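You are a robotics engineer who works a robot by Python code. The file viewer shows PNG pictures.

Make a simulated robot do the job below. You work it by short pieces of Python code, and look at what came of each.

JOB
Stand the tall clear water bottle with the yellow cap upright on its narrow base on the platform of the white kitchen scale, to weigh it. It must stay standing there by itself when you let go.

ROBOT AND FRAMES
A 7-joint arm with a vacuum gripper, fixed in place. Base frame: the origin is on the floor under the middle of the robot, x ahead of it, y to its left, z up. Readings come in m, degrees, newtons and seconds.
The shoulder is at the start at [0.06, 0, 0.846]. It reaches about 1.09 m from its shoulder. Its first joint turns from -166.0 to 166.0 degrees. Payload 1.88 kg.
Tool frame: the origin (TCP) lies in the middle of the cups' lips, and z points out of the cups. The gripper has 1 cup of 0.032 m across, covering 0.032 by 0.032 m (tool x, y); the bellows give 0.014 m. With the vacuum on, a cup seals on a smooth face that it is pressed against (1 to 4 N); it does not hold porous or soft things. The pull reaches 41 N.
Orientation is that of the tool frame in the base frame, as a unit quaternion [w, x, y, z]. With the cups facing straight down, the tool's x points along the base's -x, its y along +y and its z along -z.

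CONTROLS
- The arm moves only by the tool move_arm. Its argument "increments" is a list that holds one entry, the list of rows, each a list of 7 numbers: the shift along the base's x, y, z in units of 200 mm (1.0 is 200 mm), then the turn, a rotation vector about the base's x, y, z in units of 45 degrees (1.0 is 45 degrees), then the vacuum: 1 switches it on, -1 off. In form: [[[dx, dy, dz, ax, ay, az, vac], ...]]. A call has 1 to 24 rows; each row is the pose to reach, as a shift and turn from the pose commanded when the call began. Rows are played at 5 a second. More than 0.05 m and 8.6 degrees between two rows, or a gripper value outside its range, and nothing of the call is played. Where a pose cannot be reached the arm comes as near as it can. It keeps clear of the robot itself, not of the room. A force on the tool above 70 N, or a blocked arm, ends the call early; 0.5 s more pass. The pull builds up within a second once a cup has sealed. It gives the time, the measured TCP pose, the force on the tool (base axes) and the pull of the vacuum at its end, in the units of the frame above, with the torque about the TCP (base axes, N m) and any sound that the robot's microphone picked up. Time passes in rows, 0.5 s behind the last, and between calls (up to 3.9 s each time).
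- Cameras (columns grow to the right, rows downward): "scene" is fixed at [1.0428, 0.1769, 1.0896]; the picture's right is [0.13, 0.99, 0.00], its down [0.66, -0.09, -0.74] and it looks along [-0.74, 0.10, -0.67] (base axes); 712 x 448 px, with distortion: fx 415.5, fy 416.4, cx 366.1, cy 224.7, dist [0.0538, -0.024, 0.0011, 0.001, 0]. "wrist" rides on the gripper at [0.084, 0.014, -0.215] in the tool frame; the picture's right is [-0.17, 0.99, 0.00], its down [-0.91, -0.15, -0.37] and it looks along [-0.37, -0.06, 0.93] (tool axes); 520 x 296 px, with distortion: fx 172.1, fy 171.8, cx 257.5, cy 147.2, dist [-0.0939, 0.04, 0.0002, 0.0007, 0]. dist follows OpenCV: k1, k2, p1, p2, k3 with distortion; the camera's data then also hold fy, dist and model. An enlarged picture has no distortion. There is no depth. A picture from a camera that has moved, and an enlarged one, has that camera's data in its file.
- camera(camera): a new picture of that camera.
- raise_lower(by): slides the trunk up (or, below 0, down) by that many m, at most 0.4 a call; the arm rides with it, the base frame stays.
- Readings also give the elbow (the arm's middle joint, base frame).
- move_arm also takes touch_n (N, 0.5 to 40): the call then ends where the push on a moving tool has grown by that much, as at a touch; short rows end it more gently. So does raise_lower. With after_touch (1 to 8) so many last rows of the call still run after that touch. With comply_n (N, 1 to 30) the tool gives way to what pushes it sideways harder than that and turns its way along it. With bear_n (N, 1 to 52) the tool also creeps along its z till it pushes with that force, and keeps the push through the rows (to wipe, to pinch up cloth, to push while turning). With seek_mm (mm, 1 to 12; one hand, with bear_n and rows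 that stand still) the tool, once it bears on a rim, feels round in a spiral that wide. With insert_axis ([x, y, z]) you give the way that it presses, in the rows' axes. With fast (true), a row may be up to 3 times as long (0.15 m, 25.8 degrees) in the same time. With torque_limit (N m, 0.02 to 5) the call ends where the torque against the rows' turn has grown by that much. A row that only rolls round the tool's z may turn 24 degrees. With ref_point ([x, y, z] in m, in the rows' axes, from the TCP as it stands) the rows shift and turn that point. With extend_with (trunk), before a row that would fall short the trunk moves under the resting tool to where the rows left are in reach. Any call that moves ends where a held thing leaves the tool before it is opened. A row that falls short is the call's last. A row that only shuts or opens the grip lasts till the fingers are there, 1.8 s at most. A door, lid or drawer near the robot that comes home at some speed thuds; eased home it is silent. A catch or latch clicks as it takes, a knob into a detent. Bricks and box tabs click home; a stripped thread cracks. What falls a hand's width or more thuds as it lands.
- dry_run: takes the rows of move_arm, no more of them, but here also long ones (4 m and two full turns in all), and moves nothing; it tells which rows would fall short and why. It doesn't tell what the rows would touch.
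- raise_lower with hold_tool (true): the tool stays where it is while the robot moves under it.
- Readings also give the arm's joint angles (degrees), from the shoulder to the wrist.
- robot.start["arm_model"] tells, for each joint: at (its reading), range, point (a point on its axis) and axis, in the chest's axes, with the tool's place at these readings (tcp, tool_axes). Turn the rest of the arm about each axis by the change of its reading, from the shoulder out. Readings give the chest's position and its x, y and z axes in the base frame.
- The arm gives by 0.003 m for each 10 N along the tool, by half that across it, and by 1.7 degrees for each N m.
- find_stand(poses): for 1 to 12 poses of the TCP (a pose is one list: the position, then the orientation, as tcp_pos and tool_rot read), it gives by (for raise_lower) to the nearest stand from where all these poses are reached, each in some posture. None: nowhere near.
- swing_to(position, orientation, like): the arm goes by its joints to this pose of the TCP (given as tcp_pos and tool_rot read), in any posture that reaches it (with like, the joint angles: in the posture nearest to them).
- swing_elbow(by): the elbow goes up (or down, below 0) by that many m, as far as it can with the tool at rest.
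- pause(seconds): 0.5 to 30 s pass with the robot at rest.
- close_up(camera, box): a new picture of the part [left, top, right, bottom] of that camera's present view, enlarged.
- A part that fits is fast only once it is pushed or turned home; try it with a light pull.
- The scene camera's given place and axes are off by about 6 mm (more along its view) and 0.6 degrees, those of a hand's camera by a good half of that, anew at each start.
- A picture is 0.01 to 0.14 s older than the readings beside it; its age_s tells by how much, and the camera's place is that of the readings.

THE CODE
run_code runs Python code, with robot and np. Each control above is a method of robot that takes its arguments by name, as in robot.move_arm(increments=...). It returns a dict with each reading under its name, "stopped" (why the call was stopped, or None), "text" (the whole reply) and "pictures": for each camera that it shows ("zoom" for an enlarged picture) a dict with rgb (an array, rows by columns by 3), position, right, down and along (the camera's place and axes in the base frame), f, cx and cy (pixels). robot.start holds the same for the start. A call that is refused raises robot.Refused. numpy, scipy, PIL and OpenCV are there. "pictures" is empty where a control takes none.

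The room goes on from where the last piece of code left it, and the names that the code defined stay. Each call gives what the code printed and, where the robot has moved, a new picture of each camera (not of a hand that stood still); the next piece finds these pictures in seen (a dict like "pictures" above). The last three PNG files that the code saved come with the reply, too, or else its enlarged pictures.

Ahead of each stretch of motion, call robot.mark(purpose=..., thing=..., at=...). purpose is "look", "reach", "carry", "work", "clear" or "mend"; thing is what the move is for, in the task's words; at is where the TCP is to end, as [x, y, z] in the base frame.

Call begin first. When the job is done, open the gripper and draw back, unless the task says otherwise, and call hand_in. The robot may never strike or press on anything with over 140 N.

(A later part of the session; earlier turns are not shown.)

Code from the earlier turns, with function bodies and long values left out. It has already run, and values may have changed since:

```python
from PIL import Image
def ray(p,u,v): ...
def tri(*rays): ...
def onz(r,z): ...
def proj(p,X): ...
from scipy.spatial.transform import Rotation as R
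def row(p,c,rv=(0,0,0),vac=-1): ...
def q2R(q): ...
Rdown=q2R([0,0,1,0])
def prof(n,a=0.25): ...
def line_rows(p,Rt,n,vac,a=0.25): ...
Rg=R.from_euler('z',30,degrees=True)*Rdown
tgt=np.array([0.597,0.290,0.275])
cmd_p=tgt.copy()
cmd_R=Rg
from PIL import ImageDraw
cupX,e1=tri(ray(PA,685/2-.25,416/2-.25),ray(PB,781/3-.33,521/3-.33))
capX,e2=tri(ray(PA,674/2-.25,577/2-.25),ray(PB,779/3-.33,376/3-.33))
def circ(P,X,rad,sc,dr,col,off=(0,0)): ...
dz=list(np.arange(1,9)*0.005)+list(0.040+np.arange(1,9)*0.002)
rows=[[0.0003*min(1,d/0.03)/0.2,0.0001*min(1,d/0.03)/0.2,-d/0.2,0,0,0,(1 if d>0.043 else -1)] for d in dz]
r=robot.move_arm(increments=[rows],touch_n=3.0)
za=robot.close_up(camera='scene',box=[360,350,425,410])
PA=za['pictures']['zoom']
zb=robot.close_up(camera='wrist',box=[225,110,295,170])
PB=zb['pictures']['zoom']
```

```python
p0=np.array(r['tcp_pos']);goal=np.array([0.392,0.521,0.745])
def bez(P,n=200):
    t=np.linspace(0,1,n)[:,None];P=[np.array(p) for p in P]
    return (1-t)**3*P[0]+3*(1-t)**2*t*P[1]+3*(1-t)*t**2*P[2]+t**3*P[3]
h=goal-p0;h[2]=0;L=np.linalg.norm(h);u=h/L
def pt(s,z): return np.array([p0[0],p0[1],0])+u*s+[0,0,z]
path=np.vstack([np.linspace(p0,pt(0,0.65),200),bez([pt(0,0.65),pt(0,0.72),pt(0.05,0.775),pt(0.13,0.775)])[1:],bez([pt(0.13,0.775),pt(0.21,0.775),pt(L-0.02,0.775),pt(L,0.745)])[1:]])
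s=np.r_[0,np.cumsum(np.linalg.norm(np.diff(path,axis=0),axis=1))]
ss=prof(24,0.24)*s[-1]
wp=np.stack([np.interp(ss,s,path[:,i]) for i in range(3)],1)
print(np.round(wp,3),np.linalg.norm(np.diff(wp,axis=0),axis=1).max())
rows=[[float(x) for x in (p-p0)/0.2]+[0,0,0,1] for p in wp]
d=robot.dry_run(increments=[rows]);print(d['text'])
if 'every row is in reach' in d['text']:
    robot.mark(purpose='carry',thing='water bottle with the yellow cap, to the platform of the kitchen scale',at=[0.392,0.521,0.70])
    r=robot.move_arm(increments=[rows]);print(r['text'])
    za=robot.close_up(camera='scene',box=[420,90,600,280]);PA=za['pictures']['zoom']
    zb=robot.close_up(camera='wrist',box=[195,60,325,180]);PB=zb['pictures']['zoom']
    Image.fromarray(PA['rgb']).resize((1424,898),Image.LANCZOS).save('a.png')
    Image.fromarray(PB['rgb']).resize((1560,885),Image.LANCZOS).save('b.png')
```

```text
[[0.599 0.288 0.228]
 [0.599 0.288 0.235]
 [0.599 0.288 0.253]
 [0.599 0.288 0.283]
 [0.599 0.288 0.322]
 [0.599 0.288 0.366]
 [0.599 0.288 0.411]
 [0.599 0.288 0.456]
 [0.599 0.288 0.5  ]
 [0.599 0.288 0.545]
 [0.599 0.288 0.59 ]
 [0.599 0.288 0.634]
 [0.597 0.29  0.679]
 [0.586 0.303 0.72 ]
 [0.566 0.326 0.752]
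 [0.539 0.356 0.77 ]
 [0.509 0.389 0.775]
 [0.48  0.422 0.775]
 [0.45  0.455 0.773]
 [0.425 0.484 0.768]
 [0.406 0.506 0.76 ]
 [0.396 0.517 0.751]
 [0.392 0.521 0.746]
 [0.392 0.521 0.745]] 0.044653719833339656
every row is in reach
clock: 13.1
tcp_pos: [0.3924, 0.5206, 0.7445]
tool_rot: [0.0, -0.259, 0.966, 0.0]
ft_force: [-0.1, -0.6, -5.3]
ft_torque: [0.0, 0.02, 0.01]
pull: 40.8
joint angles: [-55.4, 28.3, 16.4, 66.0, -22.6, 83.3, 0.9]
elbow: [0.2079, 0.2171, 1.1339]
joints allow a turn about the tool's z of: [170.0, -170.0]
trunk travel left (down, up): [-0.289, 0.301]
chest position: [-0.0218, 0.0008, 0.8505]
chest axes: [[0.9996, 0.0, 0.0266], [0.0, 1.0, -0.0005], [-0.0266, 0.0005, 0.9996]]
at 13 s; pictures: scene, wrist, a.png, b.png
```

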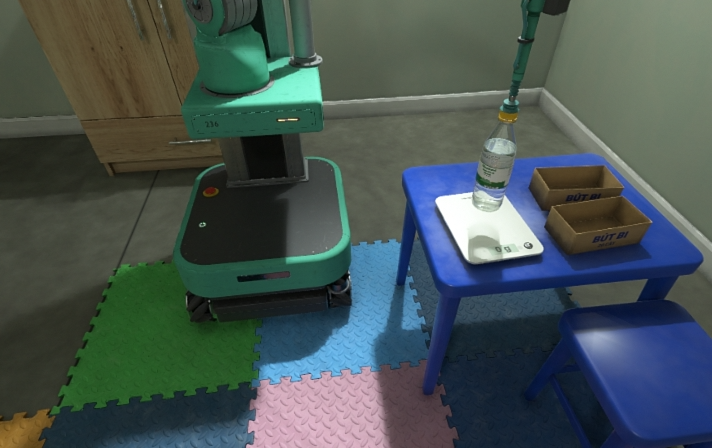

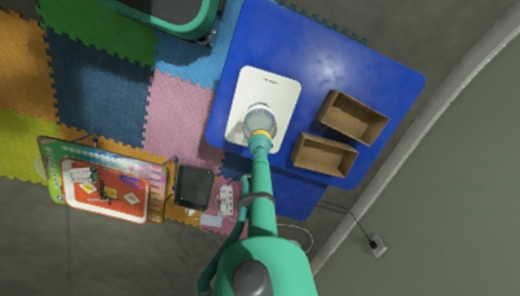

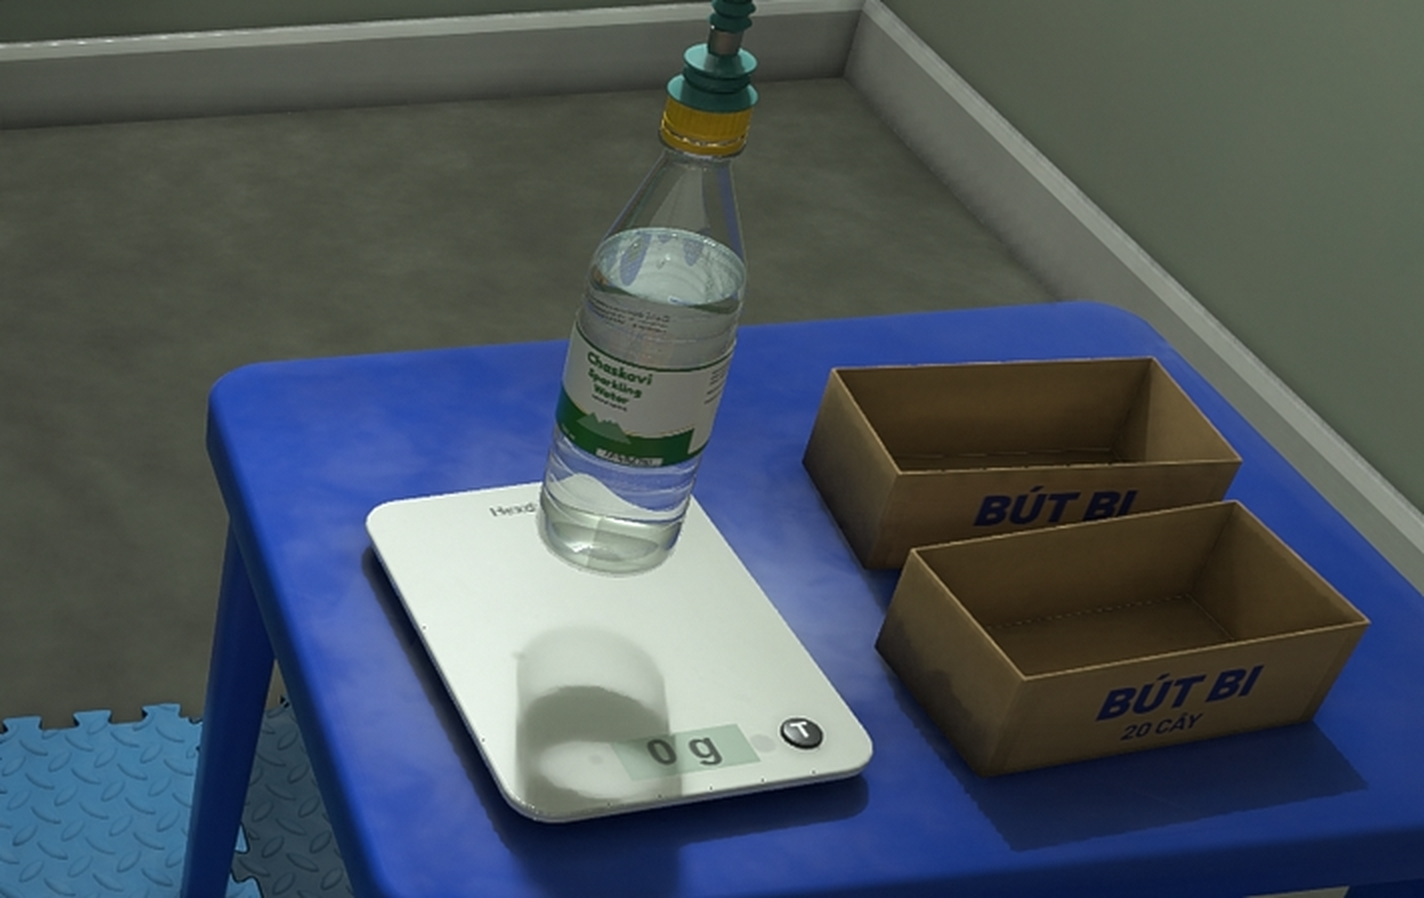

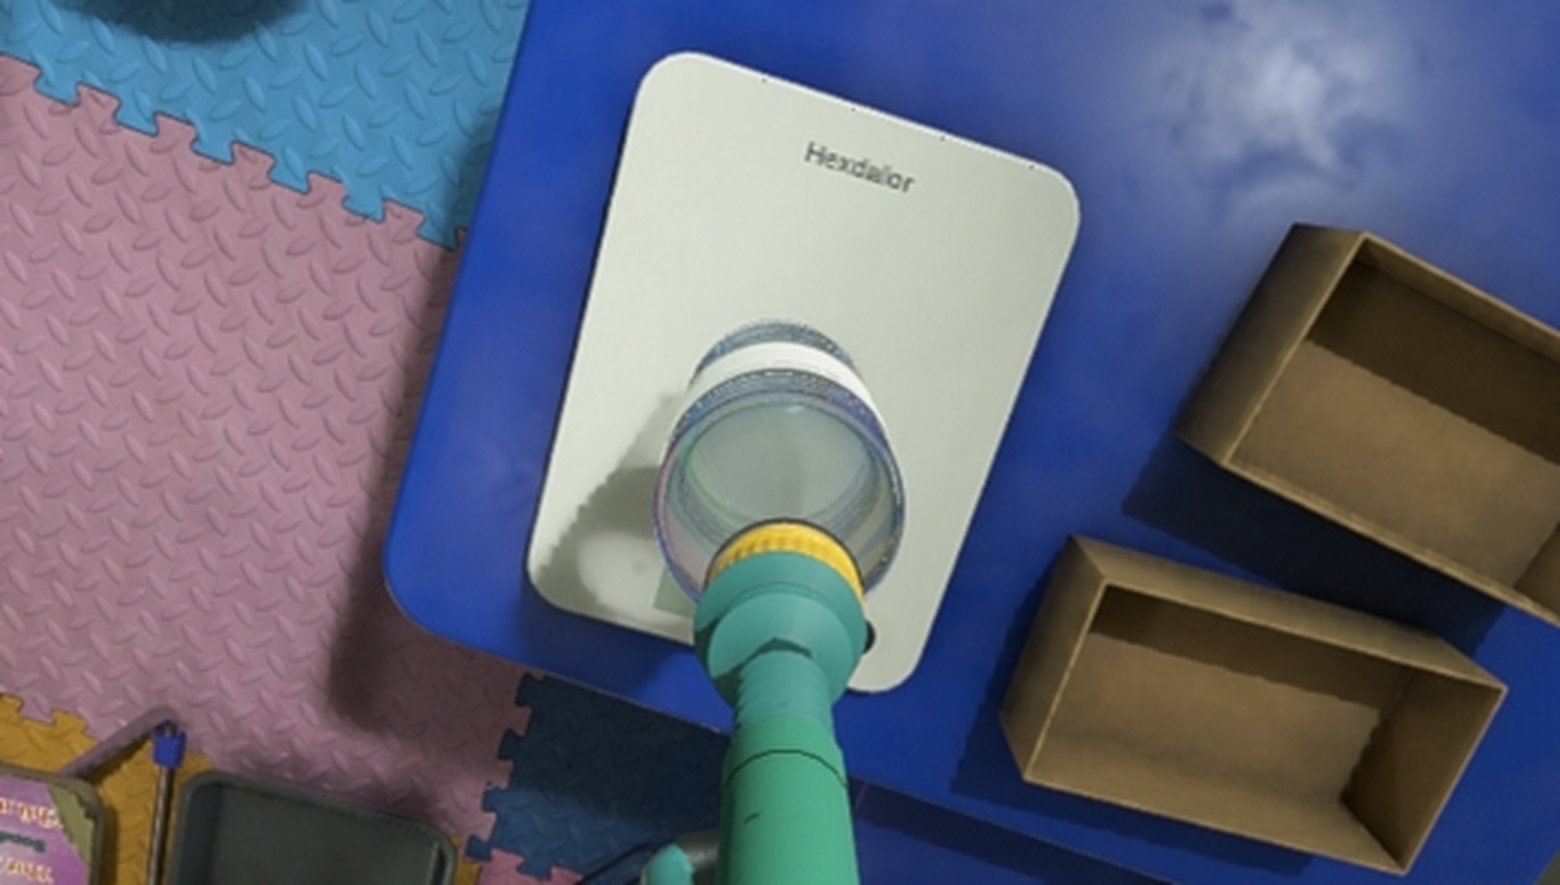

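```python
tp=np.array(r['tcp_pos'])
print('top',proj(PA,tp)*2,'bottom',proj(PA,tp-[0,0,0.215])*2,'landing',proj(PA,[tp[0],tp[1],0.482])*2,proj(PB,[tp[0],tp[1],0.482])*3)
dz=list(np.arange(1,8)*0.005)+list(0.035+np.arange(1,16)*0.002)
rows=[[0,0,-d/0.2,0,0,0,1] for d in dz]
robot.mark(purpose='carry',thing='water bottle with the yellow cap, onto the platform of the kitchen scale',at=[0.392,0.521,0.697])
r=robot.move_arm(increments=[rows],touch_n=4.5);print(r['text'])
za=robot.close_up(camera='scene',box=[420,110,600,280]);PA=za['pictures']['zoom']
Image.fromarray(PA['rgb']).resize((1424,898),Image.LANCZOS).save('a.png')
```

```text
top [720.4707872   90.46705006] bottom [609.58925225 534.80677443] landing [589.77785959 614.1977096 ] [756.59811818 388.88565715]
clock: 17.1
tcp_pos: [0.3922, 0.5211, 0.6947]
tool_rot: [0.0, -0.259, 0.966, 0.0]
ft_force: [0.6, 0.2, -3.5]
ft_torque: [0.04, 0.04, 0.02]
pull: 40.5
joint angles: [-55.4, 29.3, 19.5, 67.5, -20.0, 76.2, 3.4]
elbow: [0.212, 0.2213, 1.1172]
joints allow a turn about the tool's z of: [160.0, -170.0]
trunk travel left (down, up): [-0.289, 0.301]
chest position: [-0.0218, 0.0008, 0.8505]
chest axes: [[0.9996, 0.0, 0.0266], [0.0, 1.0, -0.0004], [-0.0266, 0.0004, 0.9996]]
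stopped in row 17: the force on the tool changed by as much as was asked; the commanded pose now lies on the row's line, as far along as the tool got
at 17 s; pictures: scene, wrist, a.png
```

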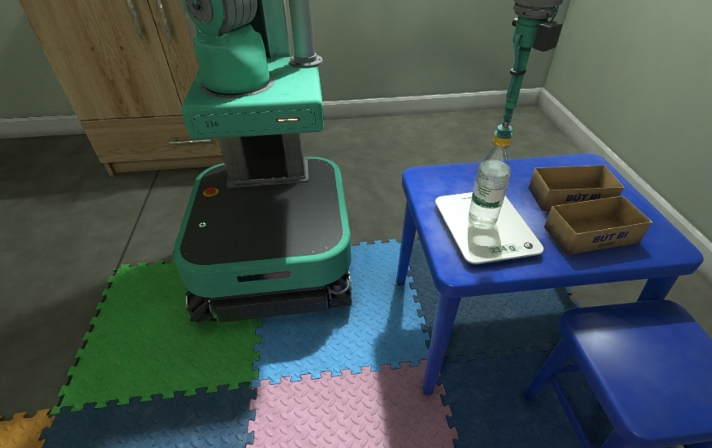

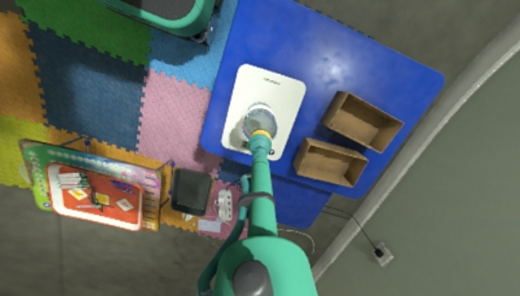

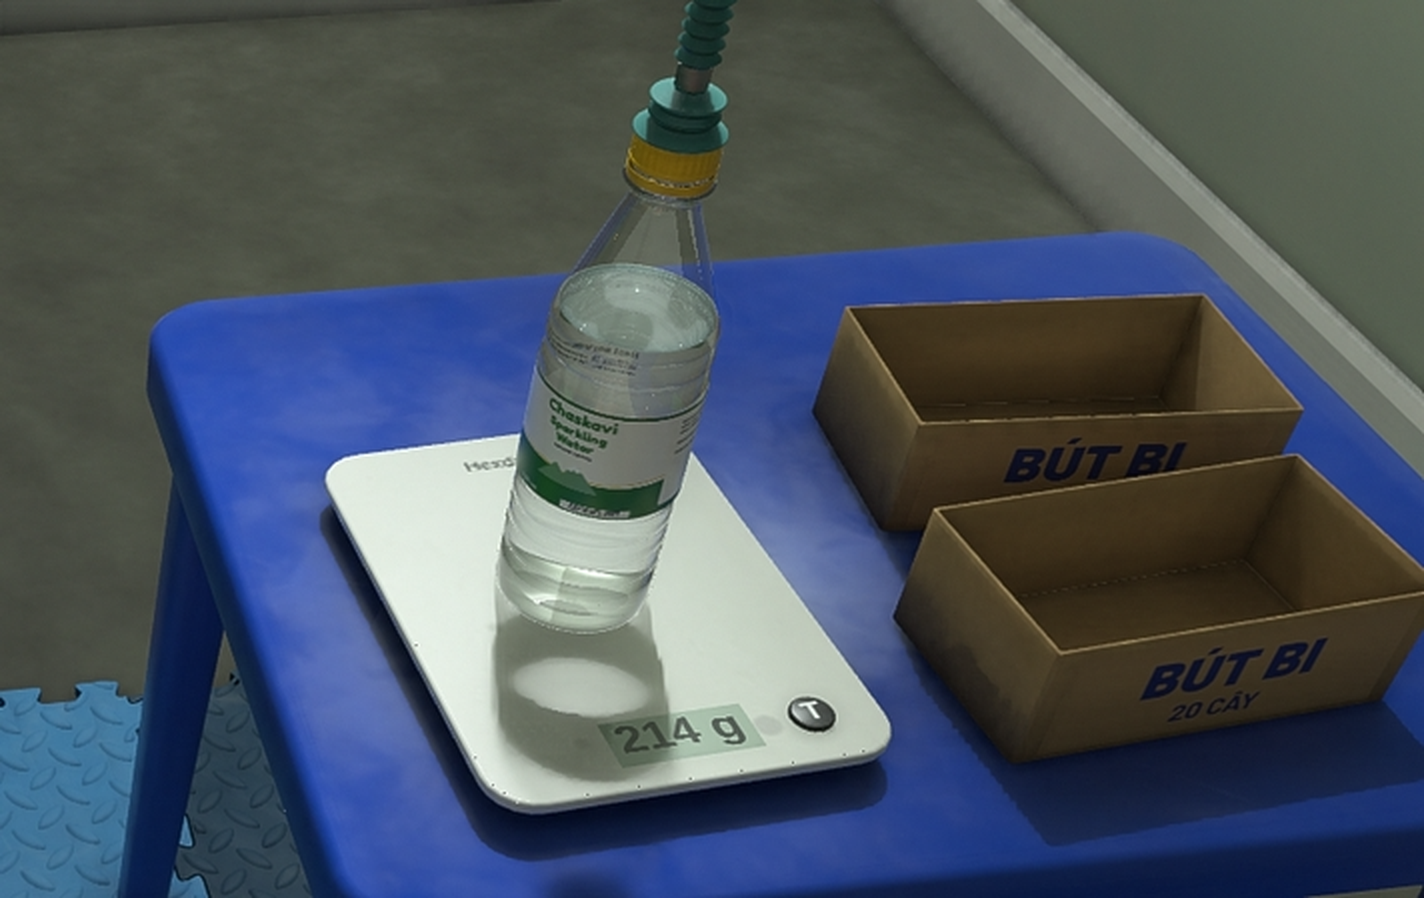

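```python
robot.mark(purpose='clear',thing='water bottle with the yellow cap',at=[0.392,0.521,0.824])
rows=[[0,0,-0.001/0.2,0,0,0,1],[0,0,-0.0012/0.2,0,0,0,1]]+[[0,0,-0.0012/0.2,0,0,0,-1]]*2
r=robot.move_arm(increments=[rows]);print(r['text'])
if r['pull']<1.0:
    rows=[[0,0,float(0.13*s/0.2),0,0,0,-1] for s in prof(9,0.5)]
    r=robot.move_arm(increments=[rows]);print(r['text'])
za=robot.close_up(camera='scene',box=[420,110,600,280]);PA=za['pictures']['zoom']
Image.fromarray(PA['rgb']).resize((1424,898),Image.LANCZOS).save('a.png')
```

```text
clock: 18.4
tcp_pos: [0.3919, 0.5229, 0.6931]
tool_rot: [0.001, -0.259, 0.966, -0.001]
ft_force: [0.4, -0.1, 0.7]
mean force: [0.08, 0.04, 0.53]
ft_torque: [0.02, -0.01, 0.0]
pull: 0.0
joint angles: [-55.6, 29.1, 19.7, 67.7, -20.0, 75.7, 3.8]
elbow: [0.212, 0.2213, 1.1172]
joints allow a turn about the tool's z of: [160.0, -170.0]
trunk travel left (down, up): [-0.289, 0.301]
chest position: [-0.022, 0.0012, 0.8505]
chest axes: [[0.9997, 0.0, 0.0259], [0.0, 1.0, -0.0013], [-0.0259, 0.0013, 0.9997]]
clock: 20.5
tcp_pos: [0.3919, 0.5229, 0.8229]
tool_rot: [0.001, -0.259, 0.966, 0.0]
ft_force: [0.2, 0.1, -0.6]
ft_torque: [0.02, 0.01, -0.01]
pull: 0.1
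joint angles: [-55.3, 28.4, 11.0, 61.7, -27.6, 95.5, -3.7]
elbow: [0.2018, 0.2068, 1.15]
joints allow a turn about the tool's z of: [170.0, -170.0]
trunk travel left (down, up): [-0.289, 0.301]
chest position: [-0.0221, 0.0012, 0.8505]
chest axes: [[0.9997, 0.0, 0.026], [0.0, 1.0, -0.0013], [-0.026, 0.0013, 0.9997]]
at 21 s; pictures: scene, wrist, a.png
```

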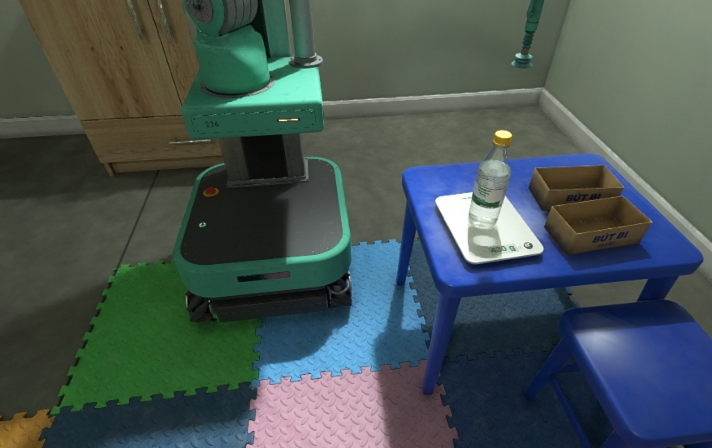

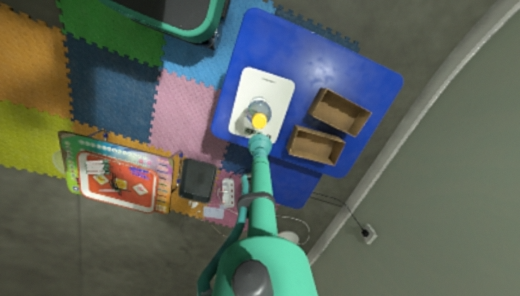

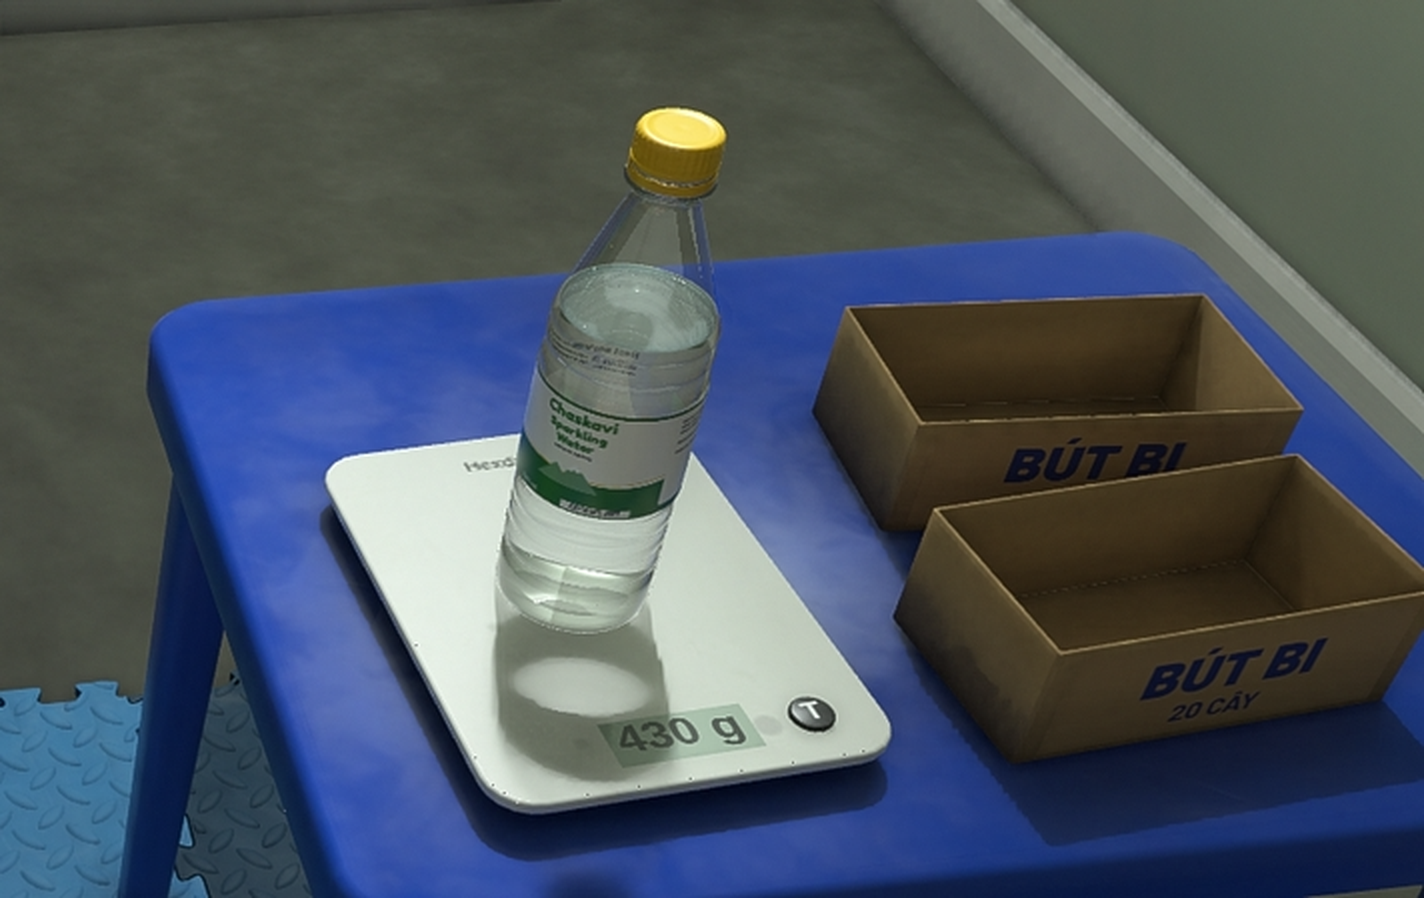

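Request:
hand_in()

```text
Handed in.
```

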